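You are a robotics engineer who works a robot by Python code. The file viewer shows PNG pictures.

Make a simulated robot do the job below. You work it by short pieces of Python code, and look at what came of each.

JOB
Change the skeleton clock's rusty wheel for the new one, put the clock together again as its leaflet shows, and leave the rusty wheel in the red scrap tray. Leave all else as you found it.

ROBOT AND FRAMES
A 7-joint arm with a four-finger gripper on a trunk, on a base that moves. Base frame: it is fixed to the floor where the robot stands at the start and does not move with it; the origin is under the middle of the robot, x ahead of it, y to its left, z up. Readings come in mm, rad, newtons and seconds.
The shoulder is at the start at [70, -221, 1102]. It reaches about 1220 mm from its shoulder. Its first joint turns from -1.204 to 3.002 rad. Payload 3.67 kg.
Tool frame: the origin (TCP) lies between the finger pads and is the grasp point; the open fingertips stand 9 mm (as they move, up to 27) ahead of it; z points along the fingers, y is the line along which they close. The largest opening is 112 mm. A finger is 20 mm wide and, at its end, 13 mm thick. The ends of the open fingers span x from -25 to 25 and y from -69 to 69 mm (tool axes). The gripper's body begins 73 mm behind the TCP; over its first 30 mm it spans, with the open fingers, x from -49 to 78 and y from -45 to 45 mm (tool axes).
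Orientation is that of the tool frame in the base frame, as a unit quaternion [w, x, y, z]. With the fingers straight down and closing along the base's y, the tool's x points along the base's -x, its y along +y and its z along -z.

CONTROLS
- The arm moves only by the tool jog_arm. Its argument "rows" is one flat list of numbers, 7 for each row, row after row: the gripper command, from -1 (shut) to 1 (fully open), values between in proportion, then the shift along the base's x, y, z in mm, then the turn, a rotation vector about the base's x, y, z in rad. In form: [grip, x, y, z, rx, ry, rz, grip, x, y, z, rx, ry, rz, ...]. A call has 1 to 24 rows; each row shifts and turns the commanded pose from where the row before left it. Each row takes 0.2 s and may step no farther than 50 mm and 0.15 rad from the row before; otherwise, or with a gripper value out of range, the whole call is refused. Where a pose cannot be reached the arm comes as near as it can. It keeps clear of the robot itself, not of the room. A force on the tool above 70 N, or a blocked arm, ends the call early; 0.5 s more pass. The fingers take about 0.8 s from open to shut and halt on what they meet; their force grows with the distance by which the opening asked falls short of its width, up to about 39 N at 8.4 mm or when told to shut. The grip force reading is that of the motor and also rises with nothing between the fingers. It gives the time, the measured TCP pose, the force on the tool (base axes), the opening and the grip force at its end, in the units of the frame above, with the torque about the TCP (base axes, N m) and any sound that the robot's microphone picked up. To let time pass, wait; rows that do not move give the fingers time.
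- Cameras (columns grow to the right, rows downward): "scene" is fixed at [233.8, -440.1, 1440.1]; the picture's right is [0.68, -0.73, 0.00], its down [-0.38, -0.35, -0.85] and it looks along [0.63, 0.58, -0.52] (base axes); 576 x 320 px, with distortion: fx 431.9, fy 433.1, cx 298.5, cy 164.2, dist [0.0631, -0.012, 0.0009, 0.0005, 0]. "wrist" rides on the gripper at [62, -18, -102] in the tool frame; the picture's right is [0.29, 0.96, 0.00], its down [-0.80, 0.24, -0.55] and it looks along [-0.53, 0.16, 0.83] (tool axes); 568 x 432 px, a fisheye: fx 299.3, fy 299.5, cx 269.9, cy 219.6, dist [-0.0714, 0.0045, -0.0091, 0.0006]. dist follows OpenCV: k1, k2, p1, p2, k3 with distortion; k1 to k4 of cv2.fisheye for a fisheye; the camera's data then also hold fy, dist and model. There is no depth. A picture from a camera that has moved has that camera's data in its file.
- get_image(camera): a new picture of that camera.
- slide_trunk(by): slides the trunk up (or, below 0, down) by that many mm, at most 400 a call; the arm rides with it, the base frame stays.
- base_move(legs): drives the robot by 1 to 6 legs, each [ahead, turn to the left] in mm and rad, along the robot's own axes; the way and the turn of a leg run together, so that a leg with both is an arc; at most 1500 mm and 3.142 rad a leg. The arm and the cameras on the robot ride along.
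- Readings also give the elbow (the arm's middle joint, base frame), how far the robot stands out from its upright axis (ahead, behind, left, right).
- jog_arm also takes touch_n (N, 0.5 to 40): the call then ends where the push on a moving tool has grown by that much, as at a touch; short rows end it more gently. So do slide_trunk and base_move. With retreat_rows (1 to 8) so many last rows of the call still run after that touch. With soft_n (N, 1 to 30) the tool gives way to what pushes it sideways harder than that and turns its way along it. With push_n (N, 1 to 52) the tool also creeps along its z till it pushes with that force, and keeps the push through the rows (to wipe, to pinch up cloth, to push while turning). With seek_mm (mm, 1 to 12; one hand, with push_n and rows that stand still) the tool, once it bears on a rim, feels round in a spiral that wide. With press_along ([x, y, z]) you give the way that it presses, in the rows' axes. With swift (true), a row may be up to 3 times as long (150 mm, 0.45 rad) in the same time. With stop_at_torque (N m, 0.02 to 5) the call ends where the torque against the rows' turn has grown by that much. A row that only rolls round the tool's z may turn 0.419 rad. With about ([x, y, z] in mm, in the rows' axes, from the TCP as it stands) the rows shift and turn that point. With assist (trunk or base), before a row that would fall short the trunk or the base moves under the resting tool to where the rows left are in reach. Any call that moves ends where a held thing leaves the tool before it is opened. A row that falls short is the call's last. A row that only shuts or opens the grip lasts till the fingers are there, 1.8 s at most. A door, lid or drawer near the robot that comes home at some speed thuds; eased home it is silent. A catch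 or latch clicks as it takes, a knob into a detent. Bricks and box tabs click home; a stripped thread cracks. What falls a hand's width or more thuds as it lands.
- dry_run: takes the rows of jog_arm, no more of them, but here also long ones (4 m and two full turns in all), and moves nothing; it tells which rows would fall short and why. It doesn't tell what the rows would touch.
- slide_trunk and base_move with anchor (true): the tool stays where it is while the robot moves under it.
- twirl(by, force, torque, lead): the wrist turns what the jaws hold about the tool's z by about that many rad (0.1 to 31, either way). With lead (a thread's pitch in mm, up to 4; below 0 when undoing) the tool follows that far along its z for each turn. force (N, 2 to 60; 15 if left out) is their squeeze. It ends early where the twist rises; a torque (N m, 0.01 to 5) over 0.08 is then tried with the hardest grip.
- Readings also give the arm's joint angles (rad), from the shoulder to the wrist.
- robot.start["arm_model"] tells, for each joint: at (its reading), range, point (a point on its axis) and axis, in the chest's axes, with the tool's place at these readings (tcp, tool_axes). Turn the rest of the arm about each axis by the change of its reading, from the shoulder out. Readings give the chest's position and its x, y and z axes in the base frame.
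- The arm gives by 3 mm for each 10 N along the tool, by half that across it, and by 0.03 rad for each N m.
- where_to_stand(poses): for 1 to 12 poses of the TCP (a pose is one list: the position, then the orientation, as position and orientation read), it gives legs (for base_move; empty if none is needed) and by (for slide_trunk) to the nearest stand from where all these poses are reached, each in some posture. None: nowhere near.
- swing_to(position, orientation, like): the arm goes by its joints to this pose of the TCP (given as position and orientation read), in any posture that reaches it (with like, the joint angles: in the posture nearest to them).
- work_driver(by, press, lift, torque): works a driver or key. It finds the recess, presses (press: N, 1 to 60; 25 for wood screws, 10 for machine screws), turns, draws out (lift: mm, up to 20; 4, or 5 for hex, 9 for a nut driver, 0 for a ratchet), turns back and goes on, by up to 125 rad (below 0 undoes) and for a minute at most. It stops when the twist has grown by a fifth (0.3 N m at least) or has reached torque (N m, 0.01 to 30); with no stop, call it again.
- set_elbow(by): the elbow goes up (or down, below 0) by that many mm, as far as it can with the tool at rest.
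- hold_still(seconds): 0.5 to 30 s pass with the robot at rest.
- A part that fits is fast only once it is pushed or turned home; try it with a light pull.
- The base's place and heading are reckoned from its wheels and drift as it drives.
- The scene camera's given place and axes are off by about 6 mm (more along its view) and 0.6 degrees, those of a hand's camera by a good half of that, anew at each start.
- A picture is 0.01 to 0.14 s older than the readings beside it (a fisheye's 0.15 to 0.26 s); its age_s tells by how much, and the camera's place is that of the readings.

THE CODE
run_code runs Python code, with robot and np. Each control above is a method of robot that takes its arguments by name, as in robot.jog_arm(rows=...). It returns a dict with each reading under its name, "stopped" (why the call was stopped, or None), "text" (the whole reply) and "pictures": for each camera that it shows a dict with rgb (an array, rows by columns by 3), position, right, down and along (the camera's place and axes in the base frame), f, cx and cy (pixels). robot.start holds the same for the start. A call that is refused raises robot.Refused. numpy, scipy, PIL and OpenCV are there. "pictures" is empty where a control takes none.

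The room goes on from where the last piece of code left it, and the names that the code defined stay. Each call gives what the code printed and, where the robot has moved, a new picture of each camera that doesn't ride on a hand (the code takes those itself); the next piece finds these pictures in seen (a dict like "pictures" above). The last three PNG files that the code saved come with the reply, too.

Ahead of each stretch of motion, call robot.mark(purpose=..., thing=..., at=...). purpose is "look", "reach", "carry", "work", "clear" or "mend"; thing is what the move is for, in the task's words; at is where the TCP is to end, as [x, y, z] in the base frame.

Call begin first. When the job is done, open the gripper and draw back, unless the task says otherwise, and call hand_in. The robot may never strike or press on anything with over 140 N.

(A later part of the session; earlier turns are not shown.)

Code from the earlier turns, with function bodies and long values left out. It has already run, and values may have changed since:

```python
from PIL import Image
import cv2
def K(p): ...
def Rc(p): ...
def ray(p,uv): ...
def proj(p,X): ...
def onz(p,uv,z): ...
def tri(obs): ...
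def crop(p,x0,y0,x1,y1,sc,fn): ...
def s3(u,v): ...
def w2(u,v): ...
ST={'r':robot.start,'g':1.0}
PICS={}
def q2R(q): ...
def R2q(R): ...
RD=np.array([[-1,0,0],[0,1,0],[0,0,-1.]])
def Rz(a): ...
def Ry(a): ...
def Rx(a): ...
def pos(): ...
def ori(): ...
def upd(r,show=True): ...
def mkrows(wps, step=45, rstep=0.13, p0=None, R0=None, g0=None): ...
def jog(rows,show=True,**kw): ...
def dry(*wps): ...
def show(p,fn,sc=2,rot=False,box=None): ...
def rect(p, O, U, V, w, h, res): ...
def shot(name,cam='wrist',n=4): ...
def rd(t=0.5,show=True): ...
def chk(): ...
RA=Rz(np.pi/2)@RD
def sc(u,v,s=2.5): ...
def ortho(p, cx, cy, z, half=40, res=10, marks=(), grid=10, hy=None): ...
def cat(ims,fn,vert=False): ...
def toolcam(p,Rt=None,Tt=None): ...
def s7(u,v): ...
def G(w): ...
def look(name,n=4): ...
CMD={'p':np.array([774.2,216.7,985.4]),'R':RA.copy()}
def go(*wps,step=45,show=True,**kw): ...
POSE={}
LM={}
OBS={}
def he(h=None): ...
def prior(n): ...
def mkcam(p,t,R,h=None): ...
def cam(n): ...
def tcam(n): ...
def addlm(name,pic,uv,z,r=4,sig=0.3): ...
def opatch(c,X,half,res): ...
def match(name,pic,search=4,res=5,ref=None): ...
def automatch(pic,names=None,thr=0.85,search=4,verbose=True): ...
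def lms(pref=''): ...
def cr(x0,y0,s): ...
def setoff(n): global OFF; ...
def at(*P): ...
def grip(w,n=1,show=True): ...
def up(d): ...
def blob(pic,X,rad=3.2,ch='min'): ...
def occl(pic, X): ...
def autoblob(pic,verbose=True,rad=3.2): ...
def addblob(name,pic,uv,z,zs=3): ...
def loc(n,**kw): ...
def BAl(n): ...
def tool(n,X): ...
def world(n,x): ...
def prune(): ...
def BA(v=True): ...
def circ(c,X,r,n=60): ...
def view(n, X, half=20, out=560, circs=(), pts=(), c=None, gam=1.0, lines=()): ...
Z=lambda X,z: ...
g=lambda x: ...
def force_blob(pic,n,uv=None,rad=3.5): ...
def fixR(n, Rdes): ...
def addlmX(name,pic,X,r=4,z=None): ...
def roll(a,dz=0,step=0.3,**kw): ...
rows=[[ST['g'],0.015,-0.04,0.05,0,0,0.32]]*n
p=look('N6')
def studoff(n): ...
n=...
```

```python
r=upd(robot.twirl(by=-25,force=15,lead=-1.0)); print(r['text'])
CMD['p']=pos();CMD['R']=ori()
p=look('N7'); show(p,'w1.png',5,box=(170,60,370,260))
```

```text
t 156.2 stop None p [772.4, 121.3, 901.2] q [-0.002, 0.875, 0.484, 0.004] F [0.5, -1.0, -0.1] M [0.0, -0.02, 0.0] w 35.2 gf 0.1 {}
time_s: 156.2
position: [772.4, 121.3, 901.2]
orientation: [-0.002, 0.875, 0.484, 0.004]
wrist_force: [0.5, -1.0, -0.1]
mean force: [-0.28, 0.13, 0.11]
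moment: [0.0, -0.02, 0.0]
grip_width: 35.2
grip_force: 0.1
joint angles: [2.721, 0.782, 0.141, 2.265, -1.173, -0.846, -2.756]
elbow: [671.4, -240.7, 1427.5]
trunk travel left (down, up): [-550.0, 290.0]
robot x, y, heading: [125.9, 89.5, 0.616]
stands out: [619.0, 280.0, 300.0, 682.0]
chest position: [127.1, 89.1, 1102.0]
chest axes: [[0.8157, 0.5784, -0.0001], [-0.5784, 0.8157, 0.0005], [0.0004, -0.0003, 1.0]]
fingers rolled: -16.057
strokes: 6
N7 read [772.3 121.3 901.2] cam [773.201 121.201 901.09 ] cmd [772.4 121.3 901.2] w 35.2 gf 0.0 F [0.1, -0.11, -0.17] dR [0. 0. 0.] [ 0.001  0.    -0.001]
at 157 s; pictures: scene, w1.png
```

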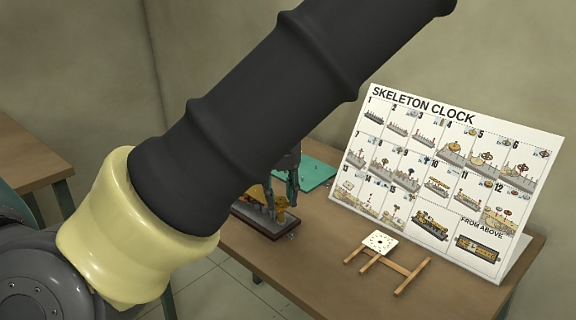

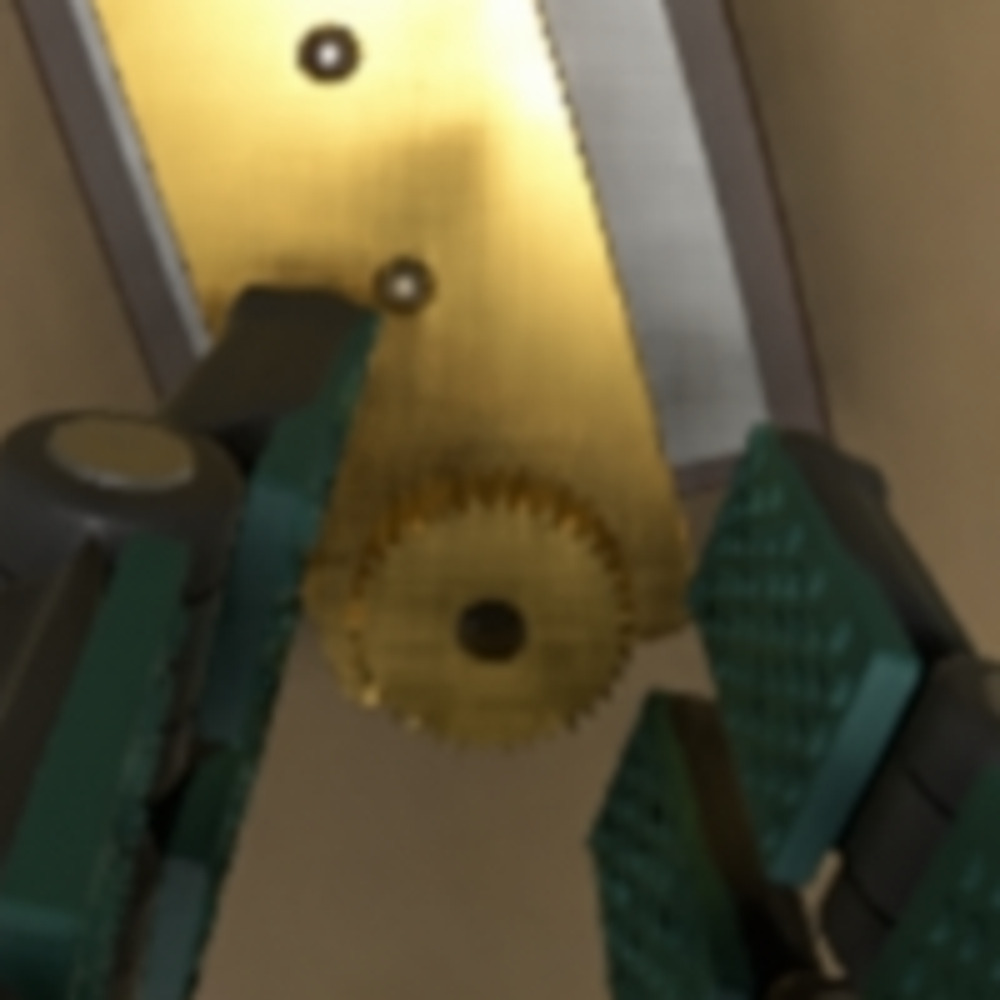

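```python
import time
t0=time.time()
r=upd(robot.twirl(by=-25,force=15,lead=-1.0)); print(r['text']); print(time.time()-t0)
CMD['p']=pos();CMD['R']=ori()
p=look('N8'); show(p,'w1.png',5,box=(170,60,370,260))
```

```text
t 184.1 stop it has come off its thread and is still held p [772.6, 121.6, 906.5] q [-0.002, 0.873, 0.488, 0.002] F [-0.2, 0.3, 0.5] M [0.02, -0.03, -0.01] w 23.0 gf 38.7 {}
time_s: 184.1
position: [772.6, 121.6, 906.5]
orientation: [-0.002, 0.873, 0.488, 0.002]
wrist_force: [-0.2, 0.3, 0.5]
moment: [0.02, -0.03, -0.01]
grip_width: 23.0
grip_force: 38.7
joint angles: [2.733, 0.771, 0.136, 2.264, -1.15, -0.85, -2.782]
elbow: [671.0, -239.9, 1432.5]
trunk travel left (down, up): [-550.0, 290.0]
robot x, y, heading: [125.9, 89.5, 0.616]
stands out: [619.0, 280.0, 300.0, 679.0]
chest position: [127.1, 89.1, 1102.0]
chest axes: [[0.8157, 0.5785, -0.0002], [-0.5785, 0.8157, 0.0005], [0.0005, -0.0003, 1.0]]
fingers rolled: -6.283
strokes: 3
stopped: it has come off its thread and is still held
31.4976806640625
N8 read [772.6 121.6 906.5] cam [772.431 120.982 907.972] cmd [772.6 121.6 906.5] w 23.0 gf 38.5 F [0.18, 0.03, -0.51] dR [0. 0. 0.] [ 0.002 -0.002 -0.003]
at 185 s; pictures: scene, w1.png
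```

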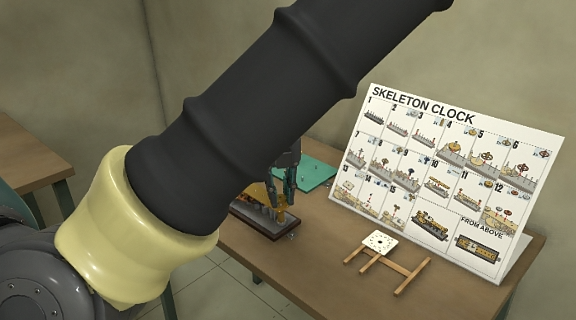

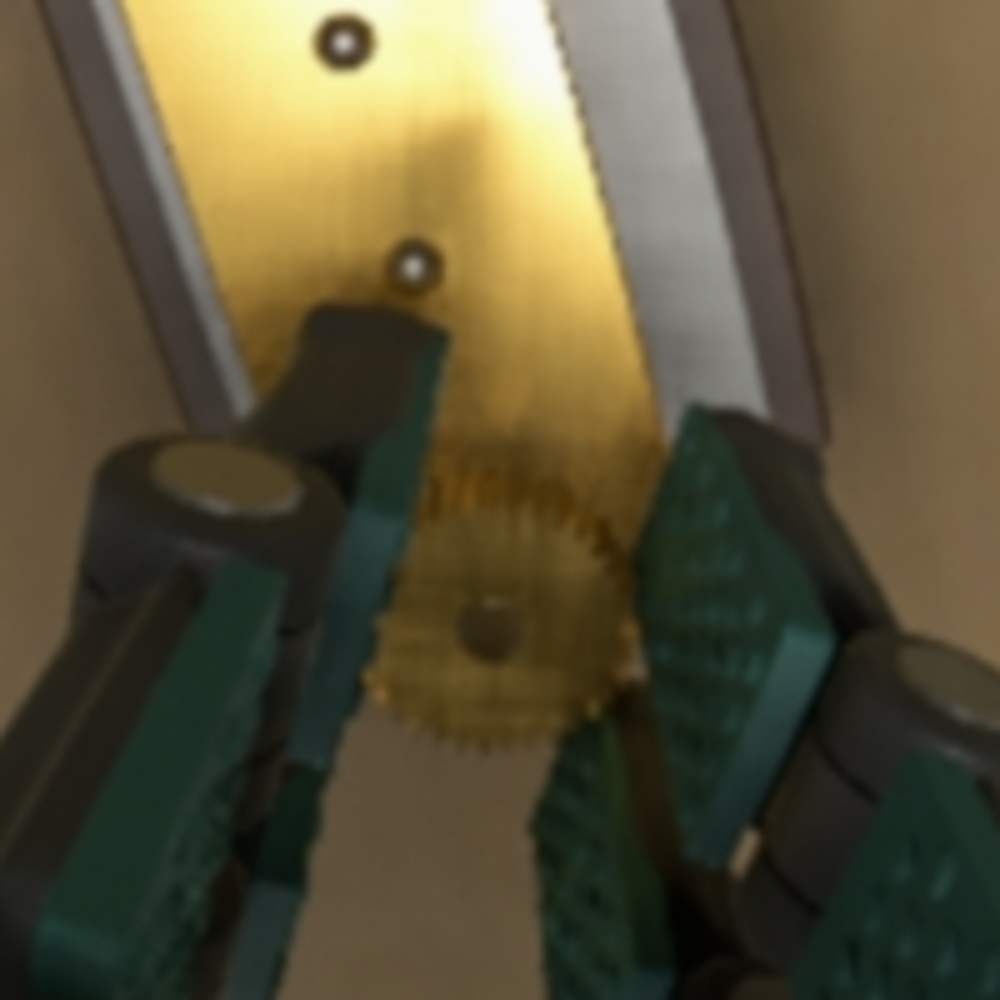

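```python
LM['nutR']['r']=0  # the nut is gone; the stud stays
robot.mark(purpose='carry',thing='right nut',at=[943,213,840])
OFF=np.array([0.,0,0]); n1=LM['n1']['X']
go((up(16),None,None,8),(at(860,170,915),Rz(2.85)@RD,None,20),(at(n1[0],n1[1],866),RA,None,20))
p=loc('N9'); show(p,'w1.png',2.5)
nb=world('N9',[0,0,34.8]); print(nb,LM['n1']['X']-nb); print(ST['r']['joint angles'])
```

```text
t 189.7 stop None p [942.5, 214.4, 866.6] q [0.001, 0.708, -0.706, -0.001] F [-1.0, -0.1, 0.0] M [-0.04, -0.02, 0.0] w 23.0 gf 23.8 {}
N9 read [942.8 214.2 866.4] cam [945.07  213.702 867.551] cmd [943.241 212.543 866.   ] w 23.0 gf 24.0 F [0.15, 0.01, -0.44] dR [ 0.003 -0.     0.   ] [-0.    -0.001 -0.002]
HE [-0.641 -0.044 -0.496] [-2.33  -3.299  0.001] EXT {36.4: 27.2, 112.2: 9.6, 24.5: 27.2, 69.9: 23.3}
N9 matNR 0.91 [0. 0.]; plFR 0.94 [-0.  0.]
N9 
HE [-0.64  -0.044 -0.495] [-2.328 -3.302  0.002] EXT {36.4: 27.2, 112.2: 9.6, 24.5: 27.2, 69.9: 23.3}
N9 d [-0.11  -0.774 -0.07 ] rot vs cmd [ 0.997 -0.678 -0.671] n 2 rms 0.04 []
actual [943.825 213.177 866.905] OFF [-0.584 -0.634 -0.905]
[943.848 213.212 832.105] [ -0.571  -0.728 -14.146]
[2.426, 0.272, -0.058, 1.787, -0.284, -0.632, -0.946]
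at 190 s; pictures: scene, w1.png
```

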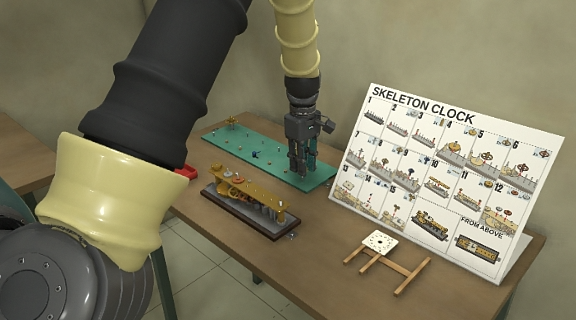

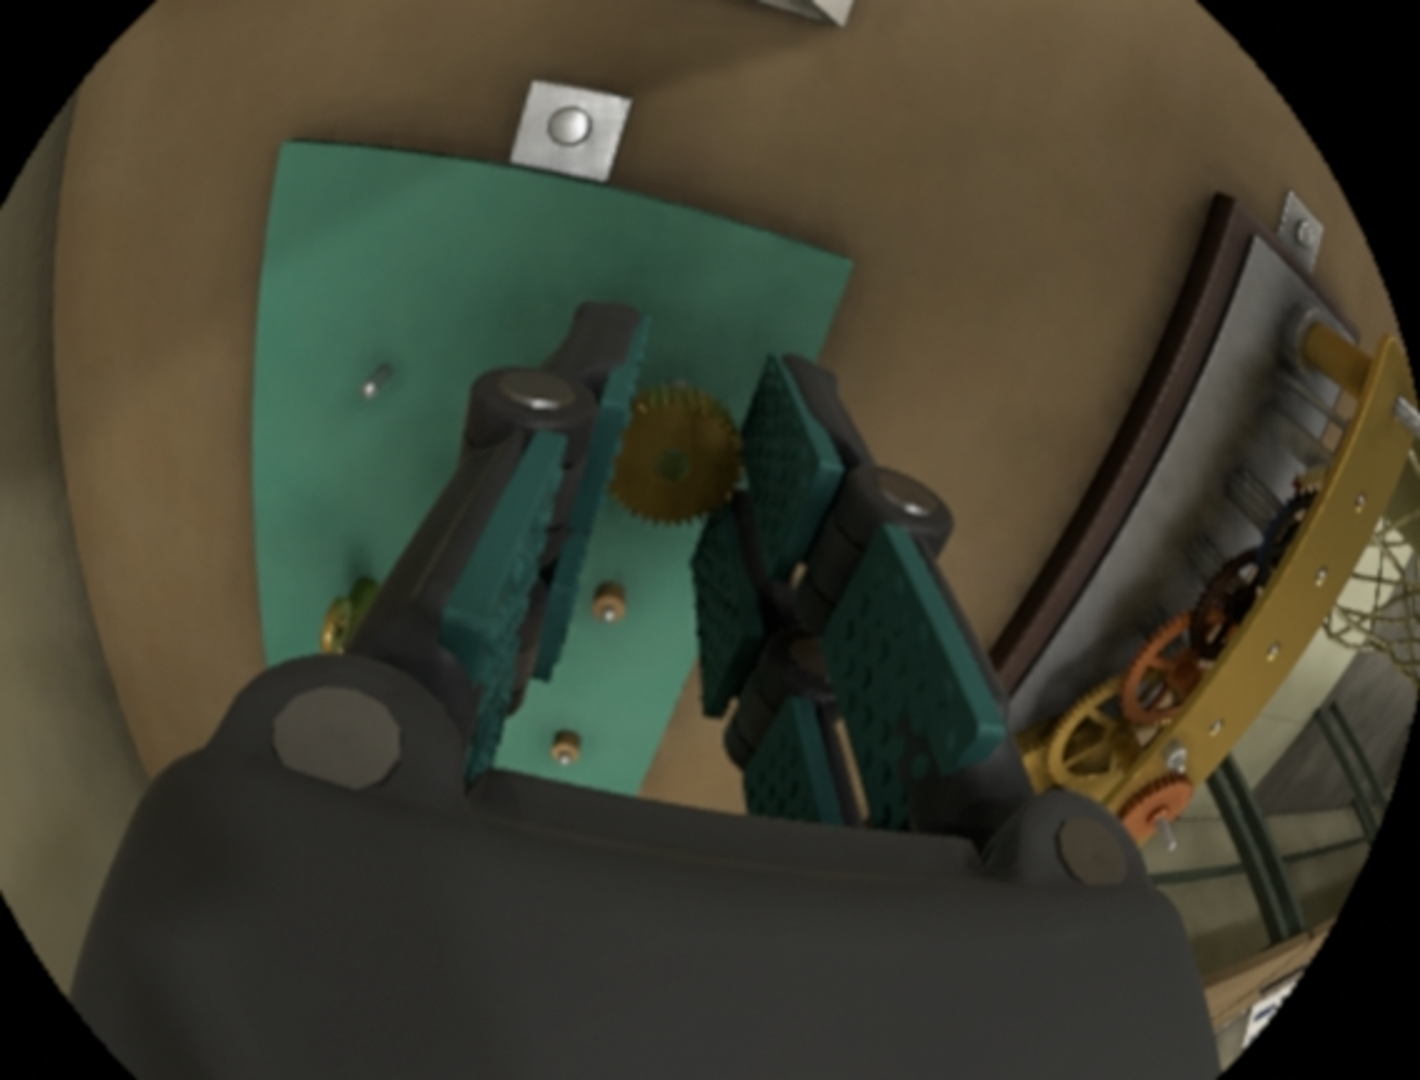

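```python
def occl(pic,X):
    t,R=POSE.get(pic) or prior(pic); Xt=R.T@(np.array(X)-t); C=he()[1]; w=PICS[pic]['w']/2
    uv=proj(cam(pic),X)
    if uv[1]>303+0.07*(uv[0]-190) or (uv[0]<190 and uv[1]>258) or (uv[0]>385 and uv[1]>310): return True
    for s in np.linspace(0.1,1,120):
        q=C+s*(Xt-C)
        if abs(q[0])<26.5 and ((-18<q[2]<28 and w-1<abs(q[1])<w+(15 if q[2]>5 else 20)) or (q[2]<=-18 and w-1+max(0,(14-w)*(-18-q[2])/55)<abs(q[1])<max(w+20,36))): return True
    return False
def automatch(pic,names=None,thr=0.88,search=3.5,verbose=True):
    out=[]
    for nme in names or LM:
        L=LM[nme]
        if not L['on'] or L['r']==0: continue
        refs=[L['ref']]+L.get('refs',[])
        if any(r_[0]==pic for r_ in refs): continue
        if occl(pic,L['X']): OBS.pop((pic,nme),None); continue
        ms=[m for m in (match(nme,pic,search,ref=r_) for r_ in refs) if m]
        m=max(ms,key=lambda m:m[1]) if ms else None
        if m and m[1]>thr: OBS[(pic,nme)]=(m[0],0.35); out.append('%s %.2f %s'%(nme,m[1],np.round(m[2],1)))
        else: OBS.pop((pic,nme),None)
    if verbose: print(pic,'; '.join(out))
def addref(n,pic): LM[n].setdefault('refs',[]).append((pic,OBS[(pic,n)][0].copy()))
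def droplm(n):
    for k in [k for k in OBS if k[1]==n]: del OBS[k]
    LM.pop(n,None)
droplm('matFR'); addlm('matFR','N9',sc(281,141),804.5,5); addlm('tabM','N9',sc(570,126),802,7); addref('matNR','N9')
LM['n1']['on']=False
autoblob('N9'); BA(False)
for pn in ['A1','A2','K5','K6','K7','K8','M4','M9','N1']: automatch(pn,['matFR','tabM','matNR'])
BAl('N9'); setoff('N9'); lms('mat')
nb=world('N9',[0,0,34.8]); d=LM['n1']['X']-nb; print(nb,d)
def lower(d,pre,depth,tn=4,step=2.0):
    P=CMD['p']+[d[0],d[1],d[2]+pre]
    if -(d[2]+pre)>4: go((P,),step=10); return go((P+[0,0,-pre-depth],None,None,step),touch_n=tn)
    return go((P,),(P+[0,0,-pre-depth],None,None,step),touch_n=tn)
```

```text
N9 f1 [0.9 0.1] r1.3
HE [-0.622 -0.04  -0.488] [-2.323 -3.442  0.048] EXT {36.4: 27.2, 112.2: 9.6, 24.5: 27.2, 69.9: 23.3}
A1 
A2 matFR 0.92 [ 0.6 -0.6]; matNR 0.88 [ 0.  -0.1]
K5 matNR 0.95 [-0.  0.]
K6 matNR 0.95 [-0.2 -0.1]
K7 matNR 0.94 [-0.1 -0.1]
K8 matNR 0.94 [-0.1 -0.1]
M4 matFR 0.89 [ 0.3 -2.1]
M9 
N1 
HE [-0.611 -0.04  -0.47 ] [-2.333 -3.538  0.058] EXT {36.4: 27.2, 112.2: 9.6, 24.5: 27.2, 69.9: 23.3}
N9 d [ 0.149 -0.861  0.322] rot vs cmd [ 1.056 -0.74  -1.315] n 5 rms 0.10 []
actual [944.084 213.09  867.297] OFF [-0.844 -0.547 -1.297]
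matNR [913.44 171.28 804.85] 5 | matFR [1053.39  172.21  806.01] 2 | 
[944.11  213.127 832.498] [ -0.832  -0.604 -14.575]
at 190 s; pictures: none, as the robot has not moved
```

```python
go((CMD['p']+[d[0],d[1],d[2]+2.5],),step=7)
p=loc('N10'); nb=world('N10',[0,0,34.8]); d=LM['n1']['X']-nb; print(nb,d)
r=lower(d,1.0,15,tn=5)
p=loc('N11'); print(world('N11',[0,0,34.8])); show(p,'w1.png',5,box=(170,60,370,260))
```

```text
t 191.0 stop None p [942.1, 212.8, 855.1] q [-0.001, 0.707, -0.707, -0.001] F [-0.2, -0.1, -1.5] M [-0.01, -0.02, 0.05] w 23.0 gf 24.1 {}
N10 read [942.1 212.8 855.3] cam [944.057 212.7   854.921] cmd [942.409 211.939 853.925] w 23.0 gf 24.1 F [0.19, -0.37, -0.41] dR [ 0.003 -0.     0.   ] [ 0.001 -0.001 -0.002]
HE [-0.595 -0.051 -0.469] [-2.388 -3.676 -0.043] EXT {36.4: 27.2, 112.2: 9.6, 24.5: 27.2, 69.9: 23.3}
N10 matNR 0.98 [0.1 0. ]; plFR 0.91 [-0.1  0.1]; matFR 0.99 [0.1 0. ]; tabM 0.96 [-0.  -0.1]
N10 f1 [0.1 0. ] r1.4
HE [-0.595 -0.051 -0.469] [-2.386 -3.673 -0.042] EXT {36.4: 27.2, 112.2: 9.6, 24.5: 27.2, 69.9: 23.3}
N10 d [-0.206 -0.403  0.02 ] rot vs cmd [ 1.88  -0.49  -0.325] n 5 rms 0.10 []
actual [942.873 212.347 855.13 ] OFF [-0.464 -0.408 -1.205]
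[942.89  212.412 820.33 ] [ 0.413  0.13  -2.441]
t 194.1 stop stopped in row 9: the force on the tool changed by as much as was asked; the commanded pose now lies on the row's line, as far along as the tool got p [942.7, 212.3, 839.0] q [-0.001, 0.707, -0.707, -0.001] F [-1.8, 1.5, 1.3] M [0.05, 0.0, 0.0] w 23.0 gf 23.8 {}
time_s: 194.1
position: [942.7, 212.3, 839.0]
orientation: [-0.001, 0.707, -0.707, -0.001]
wrist_force: [-1.8, 1.5, 1.3]
moment: [0.05, 0.0, 0.0]
grip_width: 23.0
grip_force: 23.8
joint angles: [2.384, 0.276, -0.054, 1.785, -0.288, -0.592, -0.944]
elbow: [695.8, 45.8, 1438.5]
joints allow a turn about the tool's z of: [4.363, -2.618]
trunk travel left (down, up): [-550.0, 290.0]
robot x, y, heading: [125.9, 89.5, 0.616]
stands out: [793.0, 280.0, 300.0, 456.0]
chest position: [126.9, 90.0, 1101.1]
chest axes: [[0.8157, 0.5785, -0.0001], [-0.5785, 0.8157, 0.0002], [0.0002, -0.0001, 1.0]]
stopped in row 9: the force on the tool changed by as much as was asked; the commanded pose now lies on the row's line, as far along as the tool got
N11 read [942.7 212.3 839. ] cam [943.84  214.117 839.486] cmd [942.7 212.3 839. ] w 23.0 gf 24.6 F [-0.65, 1.34, 1.2] dR [0. 0. 0.] [-0.003 -0.001 -0.001]
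HE [-0.593 -0.061 -0.467] [-2.449 -3.659 -0.054] EXT {36.4: 27.2, 112.2: 9.6, 24.5: 27.2, 69.9: 23.3}
N11 matNR 0.98 [ 0.  -0.1]; plFR 0.91 [0.1 0.1]; matFR 0.99 [-0.1  0. ]; tabM 0.94 [-0.  0.]
N11 f1 [-0.1  0.1] r1.3
HE [-0.593 -0.061 -0.468] [-2.446 -3.66  -0.053] EXT {36.4: 27.2, 112.2: 9.6, 24.5: 27.2, 69.9: 23.3}
N11 d [ 0.491 -0.501  0.322] rot vs cmd [-1.731 -0.655 -0.946] n 4 rms 0.09 []
actual [943.76  212.708 839.565] OFF [-1.06  -0.408 -0.565]
[943.783 212.746 804.765]
at 195 s; pictures: scene, w1.png
```

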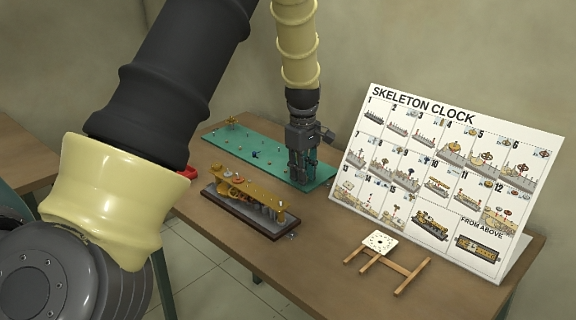

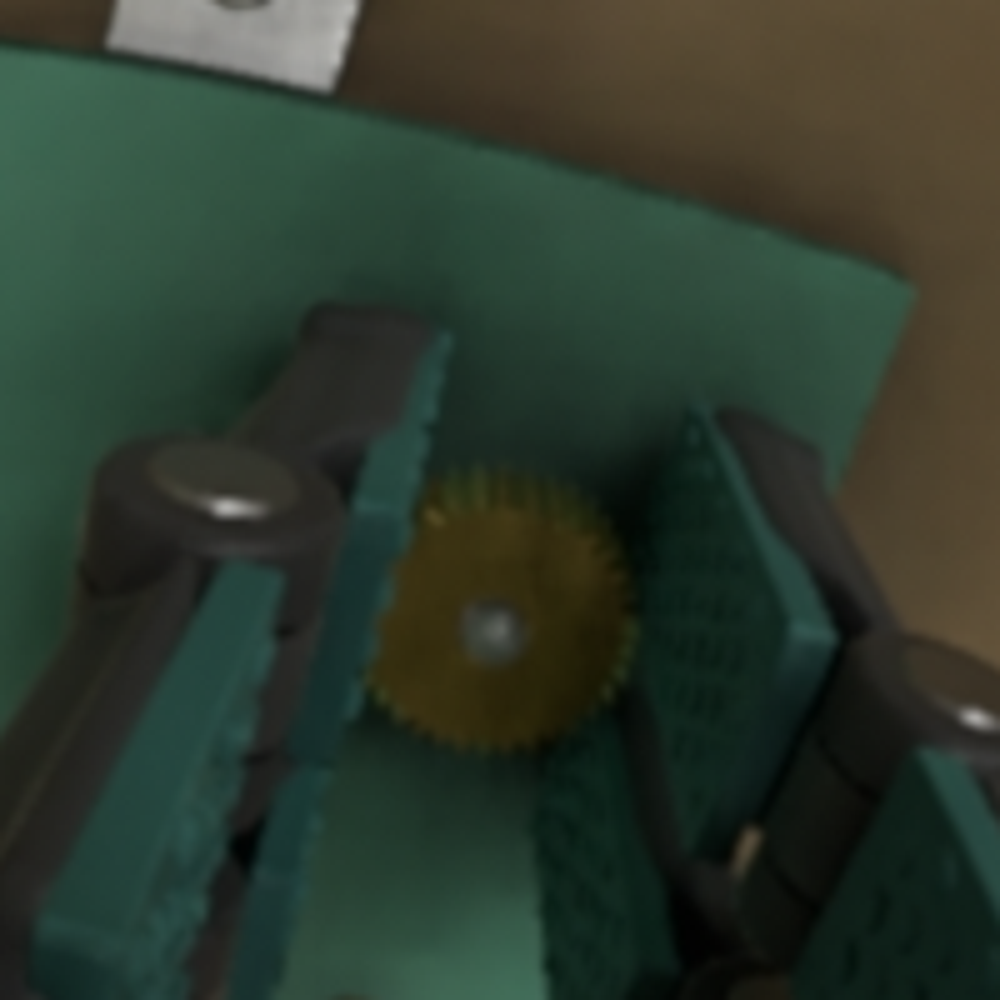

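```python
robot.mark(purpose='clear',thing='right nut',at=[943,213,865])
grip(36)
p=loc('N12')
RH=Rz(np.radians(66))@RD
robot.mark(purpose='reach',thing='copper hour wheel',at=[767,253,892])
go((up(24),None,None,25),(at(880,225,915),Rz(np.radians(80))@RD,G(38)),(at(767.3,253.2,919),RH),step=35)
p=loc('H1'); show(p,'w1.png',2.5)
cat([ortho(cam('H1'),775,280,867,35,14,hy=55)],'w2.png')
```

```text
t 195.1 stop None p [943.1, 211.9, 838.5] q [0.0, 0.707, -0.707, -0.001] F [0.0, 0.1, 0.1] M [-0.02, -0.02, 0.03] w 35.6 gf 0.0 {}
N12 read [943.  212.1 838.7] cam [944.203 213.842 839.097] cmd [942.7 212.3 839. ] w 35.6 gf 0.0 F [0.2, -0.11, 0.02] dR [0. 0. 0.] [-0.003 -0.001 -0.001]
HE [-0.605 -0.075 -0.47 ] [-2.521 -3.545 -0.096] EXT {36.4: 27.2, 112.2: 9.6, 24.5: 27.2, 69.9: 23.3}
N12 matNR 0.98 [0. 0.]; plFR 0.90 [0.1 0.1]; matFR 0.99 [-0. -0.]; tabM 0.94 [ 0. -0.]
N12 n2 [-0.   0.1] r1.2; f1 [0.2 0.1] r1.2
HE [-0.602 -0.075 -0.469] [-2.521 -3.564 -0.095] EXT {36.4: 27.2, 112.2: 9.6, 24.5: 27.2, 69.9: 23.3}
N12 d [ 0.493 -0.587  0.243] rot vs cmd [-1.718 -0.472 -0.677] n 5 rms 0.09 []
actual [944.094 212.384 839.141] OFF [-1.394 -0.084 -0.141]
t 197.7 stop None p [766.8, 252.4, 919.4] q [-0.002, -0.543, 0.84, -0.003] F [1.0, 0.7, -0.9] M [0.01, 0.02, 0.01] w 37.9 gf 0.0 {}
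H1 read [767.2 252.4 919.1] cam [767.011 252.643 920.315] cmd [765.906 253.116 918.859] w 37.9 gf 0.1 F [-0.01, 0.31, -0.2] dR [-0.003  0.005  0.   ] [-0.004  0.004 -0.002]
HE [-0.597 -0.047 -0.465] [-2.318 -3.594 -0.063] EXT {36.4: 27.2, 112.2: 9.6, 24.5: 27.2, 69.9: 23.3}
H1 plFL 0.99 [0.1 0.1]
H1 n2 [0.1 0. ] r1.6; f1 [ 0.3 -0.2] r1.5
HE [-0.596 -0.047 -0.465] [-2.323 -3.596 -0.062] EXT {36.4: 27.2, 112.2: 9.6, 24.5: 27.2, 69.9: 23.3}
H1 d [ 0.176 -0.157  0.442] rot vs cmd [-4.048  3.326 -0.416] n 3 rms 0.15 []
actual [767.282 252.364 920.149] OFF [-1.376  0.752 -1.291]
at 198 s; pictures: scene, w1.png, w2.png
```

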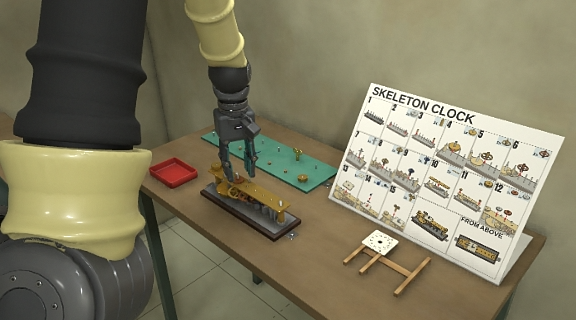

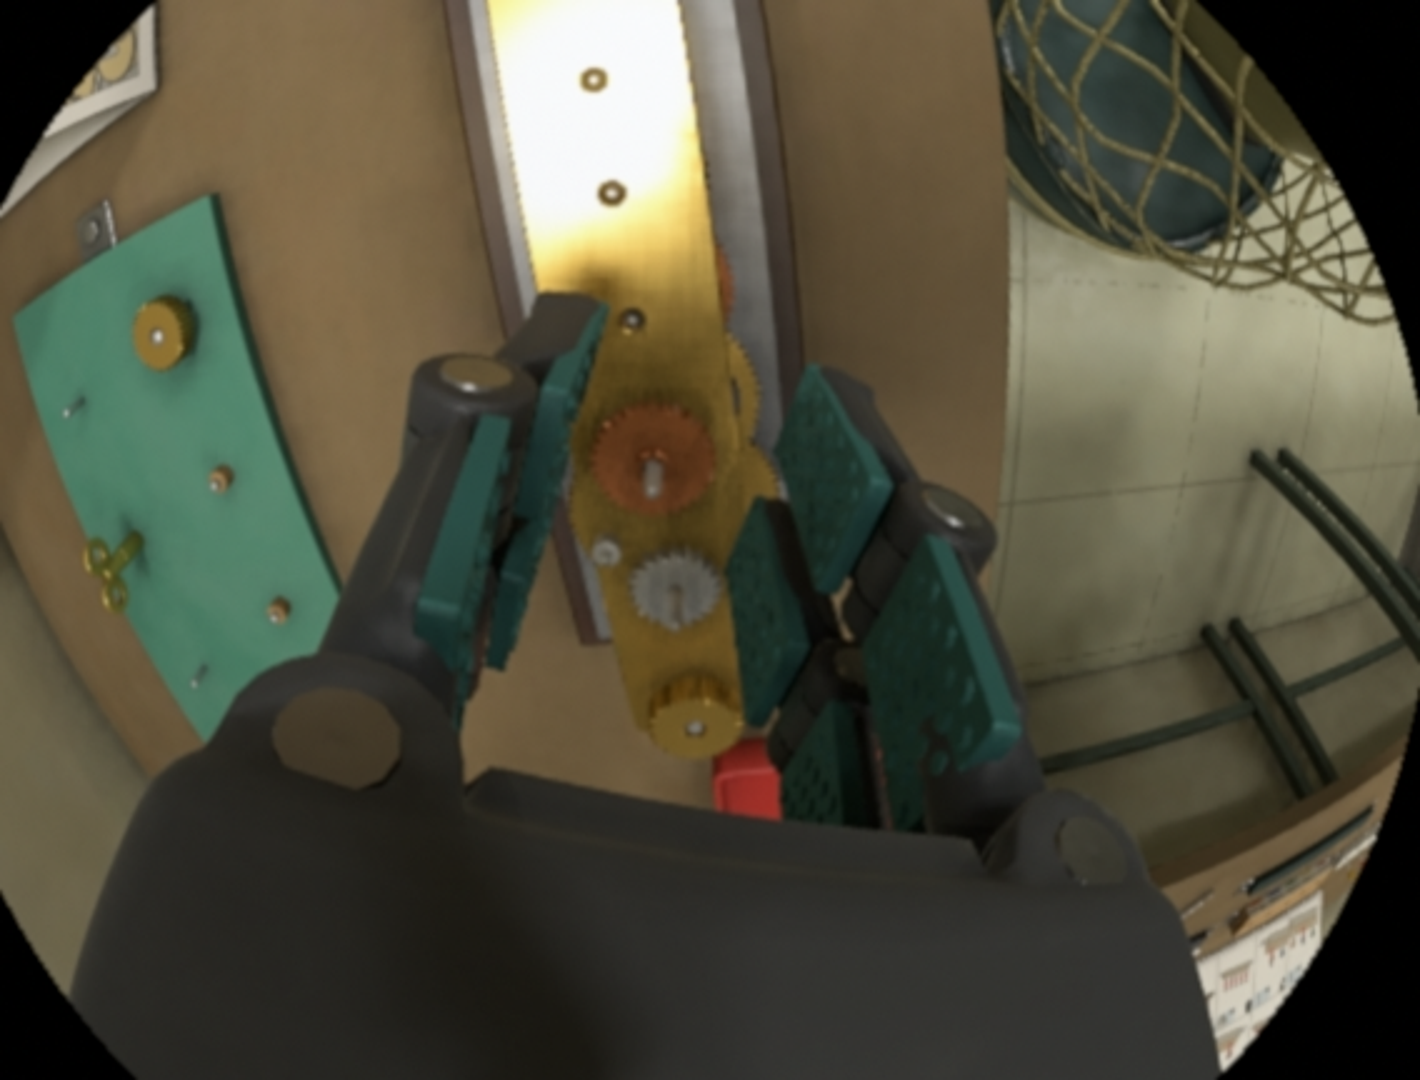

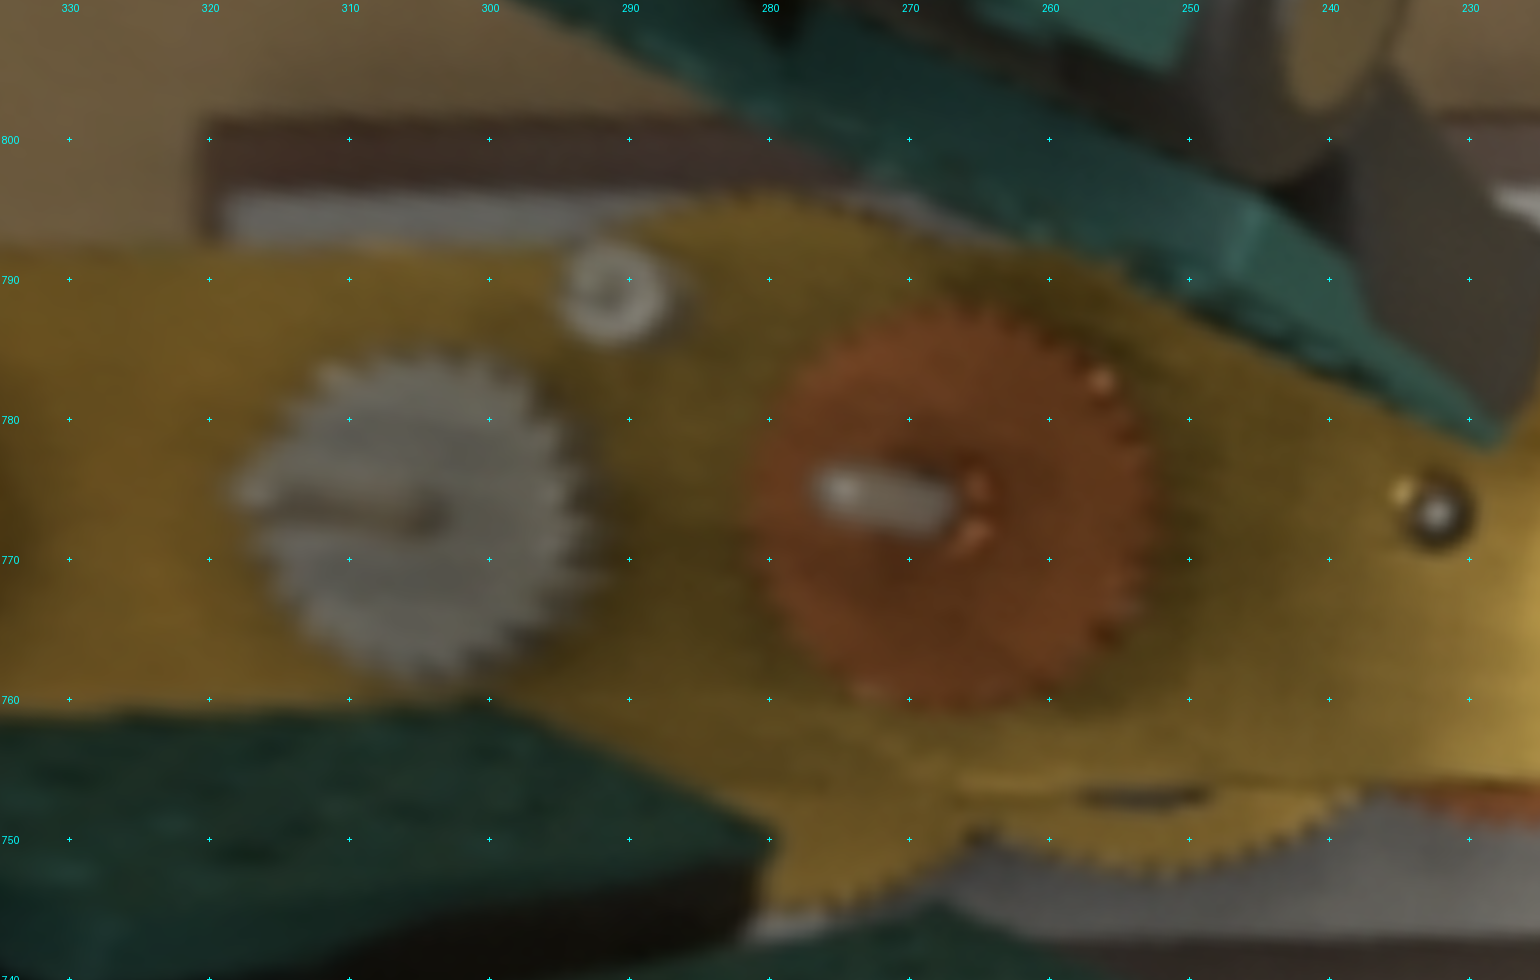

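```python
def pinblob(pic,X,r_in=1.9):
    # bright pin tip inside a dark hole
    c=cam(pic); res=8; h=4.5
    im=opatch(c,X,h,res); a=im[...,2]
    g=(np.arange(a.shape[0])+.5)/res-h; rr=np.hypot(*np.meshgrid(g,g))
    k=np.arange(-20,21)/res; kr=np.hypot(*np.meshgrid(k,k))
    T=(np.exp(-kr**2/(2*0.9**2))*(kr<2.5)).astype(np.float32); T=T-T[kr<2.5].mean()*(kr<2.5)
    m=cv2.matchTemplate(a,T.astype(np.float32),cv2.TM_CCORR)/np.abs(T).sum(); i,j=np.unravel_index(m.argmax(),m.shape)
    if i in(0,m.shape[0]-1) or j in(0,m.shape[1]-1) or m[i,j]<4: return None
    di=.5*(m[i-1,j]-m[i+1,j])/(m[i-1,j]-2*m[i,j]+m[i+1,j]); dj=.5*(m[i,j-1]-m[i,j+1])/(m[i,j-1]-2*m[i,j]+m[i,j+1])
    c0=(m.shape[0]-1)/2; d=np.array([(c0-i-di)/res,(c0-j-dj)/res,0])
    return proj(c,X+d),m[i,j],d[:2]
def autopin(pic,verbose=True):
    out=[]
    for n,L in LM.items():
        if L.get('pin') and L['on']:
            OBS.pop((pic,n),None); uv=proj(cam(pic),L['X'])
            if not(8<uv[0]<560 and 8<uv[1]<330) or np.hypot(uv[0]-270,uv[1]-220)>272 or occl(pic,L['X']): continue
            if abs(ray(cam(pic),uv)[2])<0.6: continue
            b=pinblob(pic,L['X'])
            if b: OBS[(pic,n)]=(b[0],0.4); out.append('%s %.0f %s'%(n,b[1],np.round(b[2],1)))
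    if verbose: print(pic,'; '.join(out))
for n,X in [('pin6',[773.6,233.2,863.7]),('pin8',[773.7,203.6,863.7]),('pin9',[773.9,177.6,863.7]),('pin7',[774,152.8,863.7]),('nutR',[774.2,122.2,876.4]),('nutL',[773.2,348.4,876.3])]:
    if n.startswith('pin'): droplm(n); LM[n]=dict(X=np.array(X),ref=(None,None),r=0,on=True,z0=X[2],pin=True)
LM['nutL']['pin']=True;LM['nutL']['r']=0
for pn in ['A1','A2','K1','K2','K4','M1','M2','M3','D1','D2','D3','D4','N1','N2','N3','N5','N6','N7','N8','H1']: autopin(pn)
BA(False);BAl('H1');setoff('H1');lms('pin');lms('nut')
def loc(n,**kw):
    p=look(n)
    automatch(n,verbose=False,**kw); autoblob(n,False,4.5); autopin(n,False)
    if any(k[0]==n for k in OBS):
        BA(False); automatch(n,**kw); autoblob(n,True,3.5); autopin(n); BAl(n)
    else: POSE[n]=prior(n); print('no landmarks')
    setoff(n); return p
HW=np.array([773.45,266.9,0]);RT=np.array([773.3,304.1,0]);P1=np.array([789,243.3,0]);P2=np.array([788.8,290.2,0])
cs=[(Z(HW,863),14.5),(Z(HW,868),14.5),(Z(HW,871),4),(Z(RT,863),12),(Z(RT,868),12),(Z(P1,869),3.7),(Z(P2,869),3.7)]
cat([view(n,[775,280,868],45,850,cs,[Z(HW,883),Z(RT,883)],gam=0.7) for n in ['N1','N9']],'w1.png')
```

```text
A1 pin6 16 [0. 0.]; pin8 22 [ 0.2 -0.1]; pin9 30 [-0.  -0.6]; pin7 29 [ 0.1 -0.2]
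A2 nutL 16 [-0.1  0.1]; pin6 19 [ 0.2 -0.2]; pin8 21 [ 0.2 -0. ]; pin9 41 [-0.1 -0.6]; pin7 50 [-0.2 -0.3]
K1 nutL 16 [-0. -0.]; pin6 55 [ 0.  -0.1]; pin8 58 [ 0. -0.]
K2 nutL 17 [0.  0.1]; pin6 35 [-0.  -0.2]
K4 pin6 30 [-0.  -0.2]; pin8 33 [-0.  -0.2]
M1 nutL 19 [-0.   0.2]; pin6 49 [ 0.1 -0.2]; pin8 43 [ 0.  -0.2]; pin9 44 [ 0.  -0.7]; pin7 42 [ 0.  -0.3]
M2 nutL 22 [0.1 0.3]; pin6 47 [-0.  -0.2]; pin8 50 [ 0.  -0.1]; pin9 44 [-0.  -0.7]; pin7 47 [ 0.1 -0.4]
M3 nutL 21 [0.1 0.2]; pin6 45 [ 0.1 -0.3]; pin8 45 [ 0.1 -0.1]; pin9 43 [ 0.  -0.6]; pin7 40 [ 0.  -0.4]
D1 nutL 18 [0.  0.1]; pin6 29 [-0.  -0.2]; pin8 50 [-0.  -0.1]; pin9 57 [-0.  -0.5]
D2 pin6 28 [-0.1 -0.1]; pin8 50 [0.1 0.1]
D3 nutL 20 [-0.2  0.1]; pin6 37 [-0.4 -0. ]; pin8 50 [-0.2 -0. ]
D4 nutL 19 [0.2 0.7]; pin6 38 [-0.1  0.1]; pin8 38 [-0.1  0.2]; pin9 63 [-0.2 -0.5]
N1 pin6 28 [-0.1  0.3]; pin8 36 [-0.1  0. ]
N2 pin6 31 [ 0.  -0.1]; pin8 34 [ 0.  -0.1]
N3 pin6 30 [0.1 0.1]; pin8 39 [0.1 0. ]
N5 
N6 pin6 51 [-0.7 -0.3]; pin8 53 [-0.6 -0.3]; pin9 51 [-0.7 -0.9]
N7 pin8 55 [-1.8 -1. ]; pin9 52 [-1.8 -1.4]; pin7 32 [-1.8 -1.1]
N8 pin8 55 [-1.6 -0.4]; pin9 45 [-1.7 -1. ]; pin7 40 [-1.7 -0.8]
H1 nutL 18 [-0.1  0. ]; pin6 26 [ 0.1 -0. ]; pin8 42 [0.1 0.2]; pin9 39 [ 0.  -0.2]
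HE [-0.481  0.035 -0.512] [-1.959 -3.933  0.436] EXT {36.4: 27.2, 112.2: 9.6, 24.5: 27.2, 69.9: 23.3}
HE [-0.481  0.035 -0.512] [-1.959 -3.933  0.436] EXT {36.4: 27.2, 112.2: 9.6, 24.5: 27.2, 69.9: 23.3}
H1 d [-0.068 -0.399  0.704] rot vs cmd [-3.803  3.602 -0.336] n 7 rms 0.13 []
actual [767.037 252.122 920.412] OFF [-1.131  0.994 -1.553]
pin6 [773.37 232.97 863.97] 17 | pin8 [773.51 203.49 863.84] 18 | pin9 [773.62 176.99 863.92] 11 | pin7 [773.71 152.51 863.96] 7 | 
nutL [772.85 348.42 876.23] 10 | nutR [773.97 121.97 876.52] 8 |
at 198 s; pictures: w1.png
```

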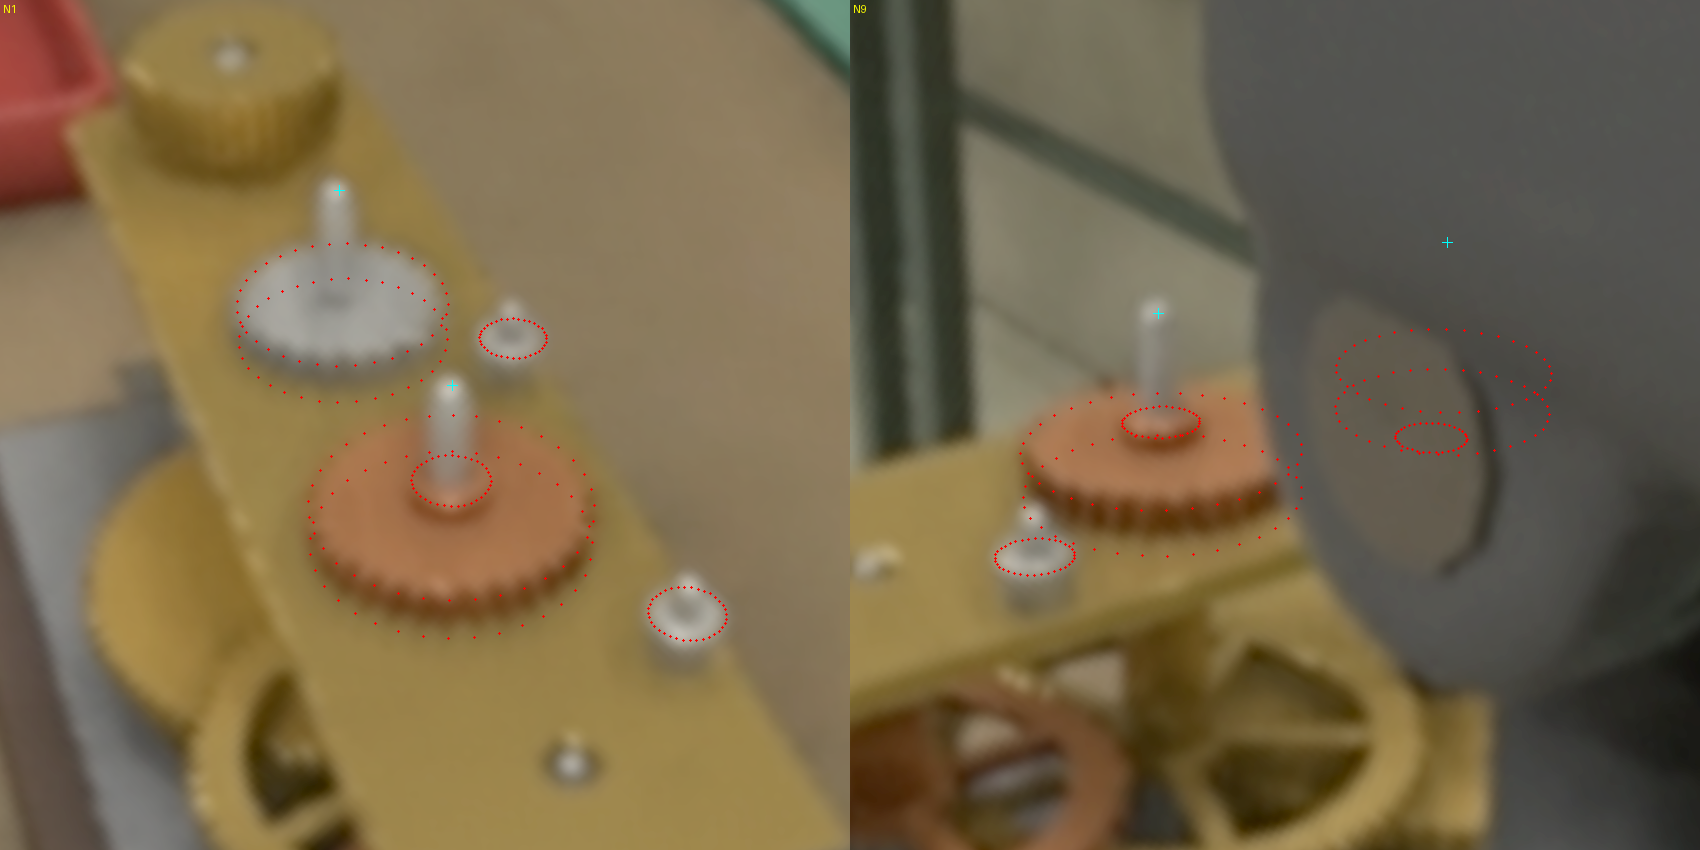

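```python
HW=np.array([773.22,266.75,868.2]);RT=np.array([773.05,303.9,868.2]);P1=np.array([788.75,243.1,869]);P2=np.array([788.55,290.0,869])
v_=-RH[:,0]
T=HW-15*v_
go((at(T[0],T[1],902),fixR('H1',RH),G(36)),step=10)
p=loc('H2')
print('wheel',tool('H2',HW),'post',tool('H2',P1),'post2',tool('H2',P2),'pin6',tool('H2',LM['pin6']['X']))
cat([ortho(cam(n),773.2,266.8,868.2,20,18,marks=[(HW[0],HW[1],14.3)]) for n in ['H1','H2']],'w2.png')
```

```text
t 199.1 stop None p [765.6, 254.2, 901.7] q [-0.001, -0.545, 0.839, 0.0] F [-0.1, 0.7, -0.3] M [0.03, -0.05, 0.02] w 36.1 gf 0.1 {}
H2 read [765.6 254.1 901.8] cam [767.968 253.451 902.094] cmd [765.988 254.041 900.447] w 36.1 gf 0.0 F [0.02, -0.29, -0.34] dR [-0.005  0.005 -0.   ] [-0.006  0.001 -0.001]
HE [-0.475  0.029 -0.503] [-2.007 -3.968  0.423] EXT {36.4: 27.2, 112.2: 9.6, 24.5: 27.2, 69.9: 23.3}
H2 screwM 0.92 [0.4 0.1]; plFL 0.95 [ 0.1 -0.1]
H2 n2 [-0.1  0. ] r1.6; f1 [ 0.  -0.2] r1.7
H2 pin6 18 [ 0.  -0.1]; pin8 45 [-0.   0.1]; pin9 43 [0. 0.]
HE [-0.479  0.032 -0.508] [-1.986 -3.939  0.426] EXT {36.4: 27.2, 112.2: 9.6, 24.5: 27.2, 69.9: 23.3}
H2 d [-0.571 -0.293  0.11 ] rot vs cmd [-5.218  3.404  0.373] n 6 rms 0.10 []
actual [766.213 253.482 902.057] OFF [-0.226  0.558 -1.61 ]
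wheel [-15.011  -0.99   33.84 ] post [  0.296 -24.786  33.076] post2 [-42.482  -5.558  33.01 ] pin6 [ 15.772 -14.859  38.124]
at 200 s; pictures: scene, w2.png
```

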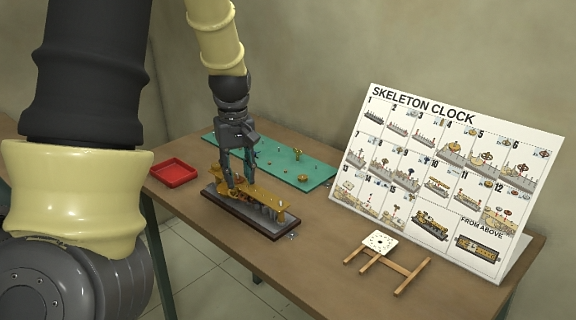

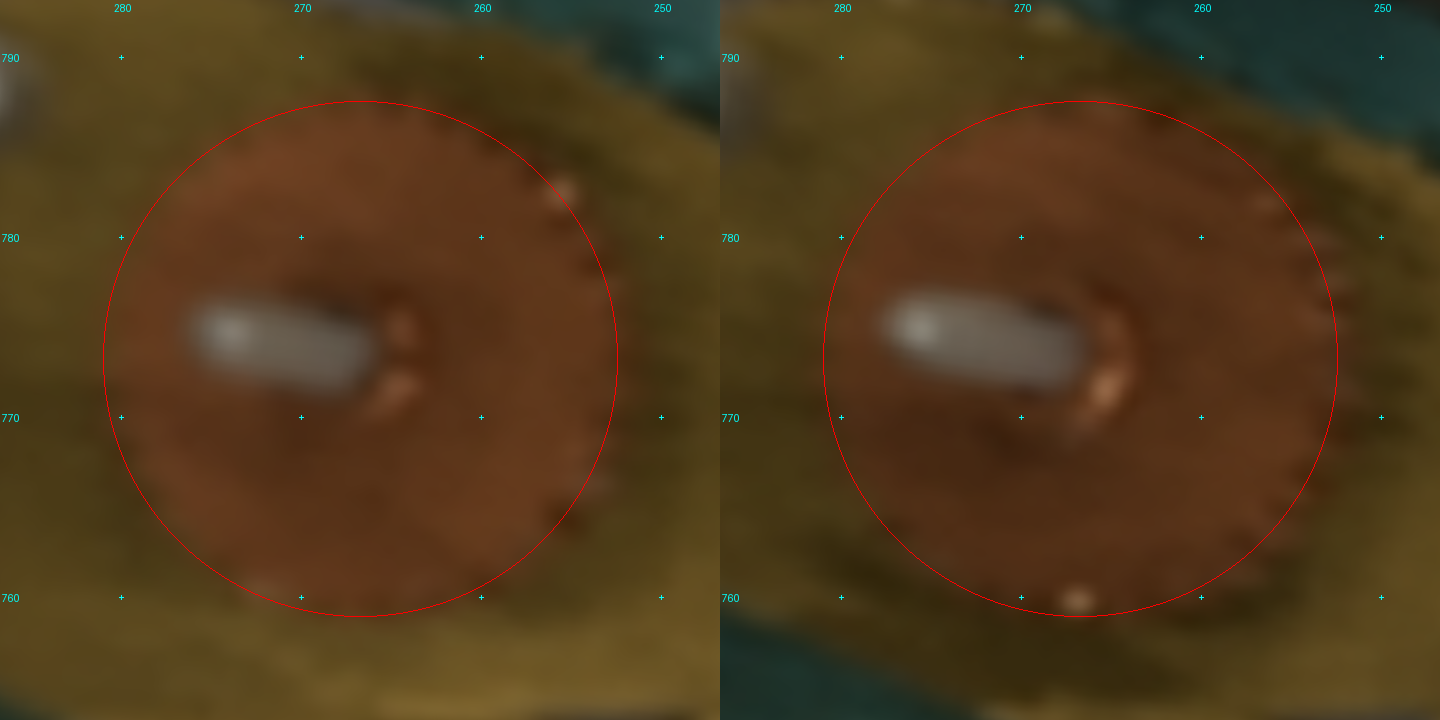

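```python
def tshift(n,dx,dy,dz=0): return CMD['p']+POSE[n][1]@np.array([dx,dy,0])*[1,1,0]+[0,0,dz]
P=tshift('H2',0.2,-0.95,-1.5)
r=go((P,),(P+[0,0,-8.3],None,None,2.8),touch_n=4)
p=loc('H3')
print('wheel',tool('H3',HW),'post',tool('H3',P1),'pin6',tool('H3',LM['pin6']['X']))
```

```text
t 201.1 stop stopped in row 4: the force on the tool changed by as much as was asked; the commanded pose now lies on the row's line, as far along as the tool got p [767.1, 253.8, 892.6] q [-0.001, -0.545, 0.839, 0.0] F [-0.1, -1.0, 2.2] M [-0.03, -0.03, 0.03] w 36.1 gf 0.1 {}
time_s: 201.1
position: [767.1, 253.8, 892.6]
orientation: [-0.001, -0.545, 0.839, 0.0]
wrist_force: [-0.1, -1.0, 2.2]
moment: [-0.03, -0.03, 0.03]
grip_width: 36.1
grip_force: 0.1
joint angles: [2.601, 0.031, -0.014, 2.136, -0.045, -0.463, -0.522]
elbow: [566.5, 111.4, 1527.7]
joints allow a turn about the tool's z of: [1.396, -3.491]
trunk travel left (down, up): [-550.0, 290.0]
robot x, y, heading: [125.9, 89.5, 0.616]
stands out: [672.0, 280.0, 300.0, 308.0]
chest position: [126.9, 89.9, 1101.1]
chest axes: [[0.8157, 0.5785, -0.0001], [-0.5785, 0.8157, 0.0003], [0.0002, -0.0002, 1.0]]
stopped in row 4: the force on the tool changed by as much as was asked; the commanded pose now lies on the row's line, as far along as the tool got
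H3 read [766.8 254.1 892.6] cam [766.79  253.786 893.65 ] cmd [767.1 253.8 892.6] w 36.1 gf 0.0 F [-0.22, -0.64, 0.94] dR [0. 0. 0.] [ 0.    -0.001 -0.001]
HE [-0.466  0.042 -0.517] [-1.907 -4.001  0.455] EXT {36.4: 27.2, 112.2: 9.6, 24.5: 27.2, 69.9: 23.3}
H3 plFL 0.92 [ 0.2 -0.1]
H3 n2 [0.1 0. ] r1.6; f1 [ 0.1 -0. ] r1.7
H3 pin6 25 [-0.  -0.1]; pin8 54 [-0.   0.1]; pin9 48 [0. 0.]
HE [-0.465  0.041 -0.516] [-1.912 -4.007  0.456] EXT {36.4: 27.2, 112.2: 9.6, 24.5: 27.2, 69.9: 23.3}
H3 d [ 0.104 -0.444  0.907] rot vs cmd [ 0.356 -0.684  0.505] n 6 rms 0.12 []
actual [766.899 253.499 894.032] OFF [ 0.201  0.301 -1.432]
wheel [-14.704  -0.412  25.816] post [  0.603 -24.207  25.018] pin6 [ 16.07  -14.277  30.115]
at 202 s; pictures: scene
```

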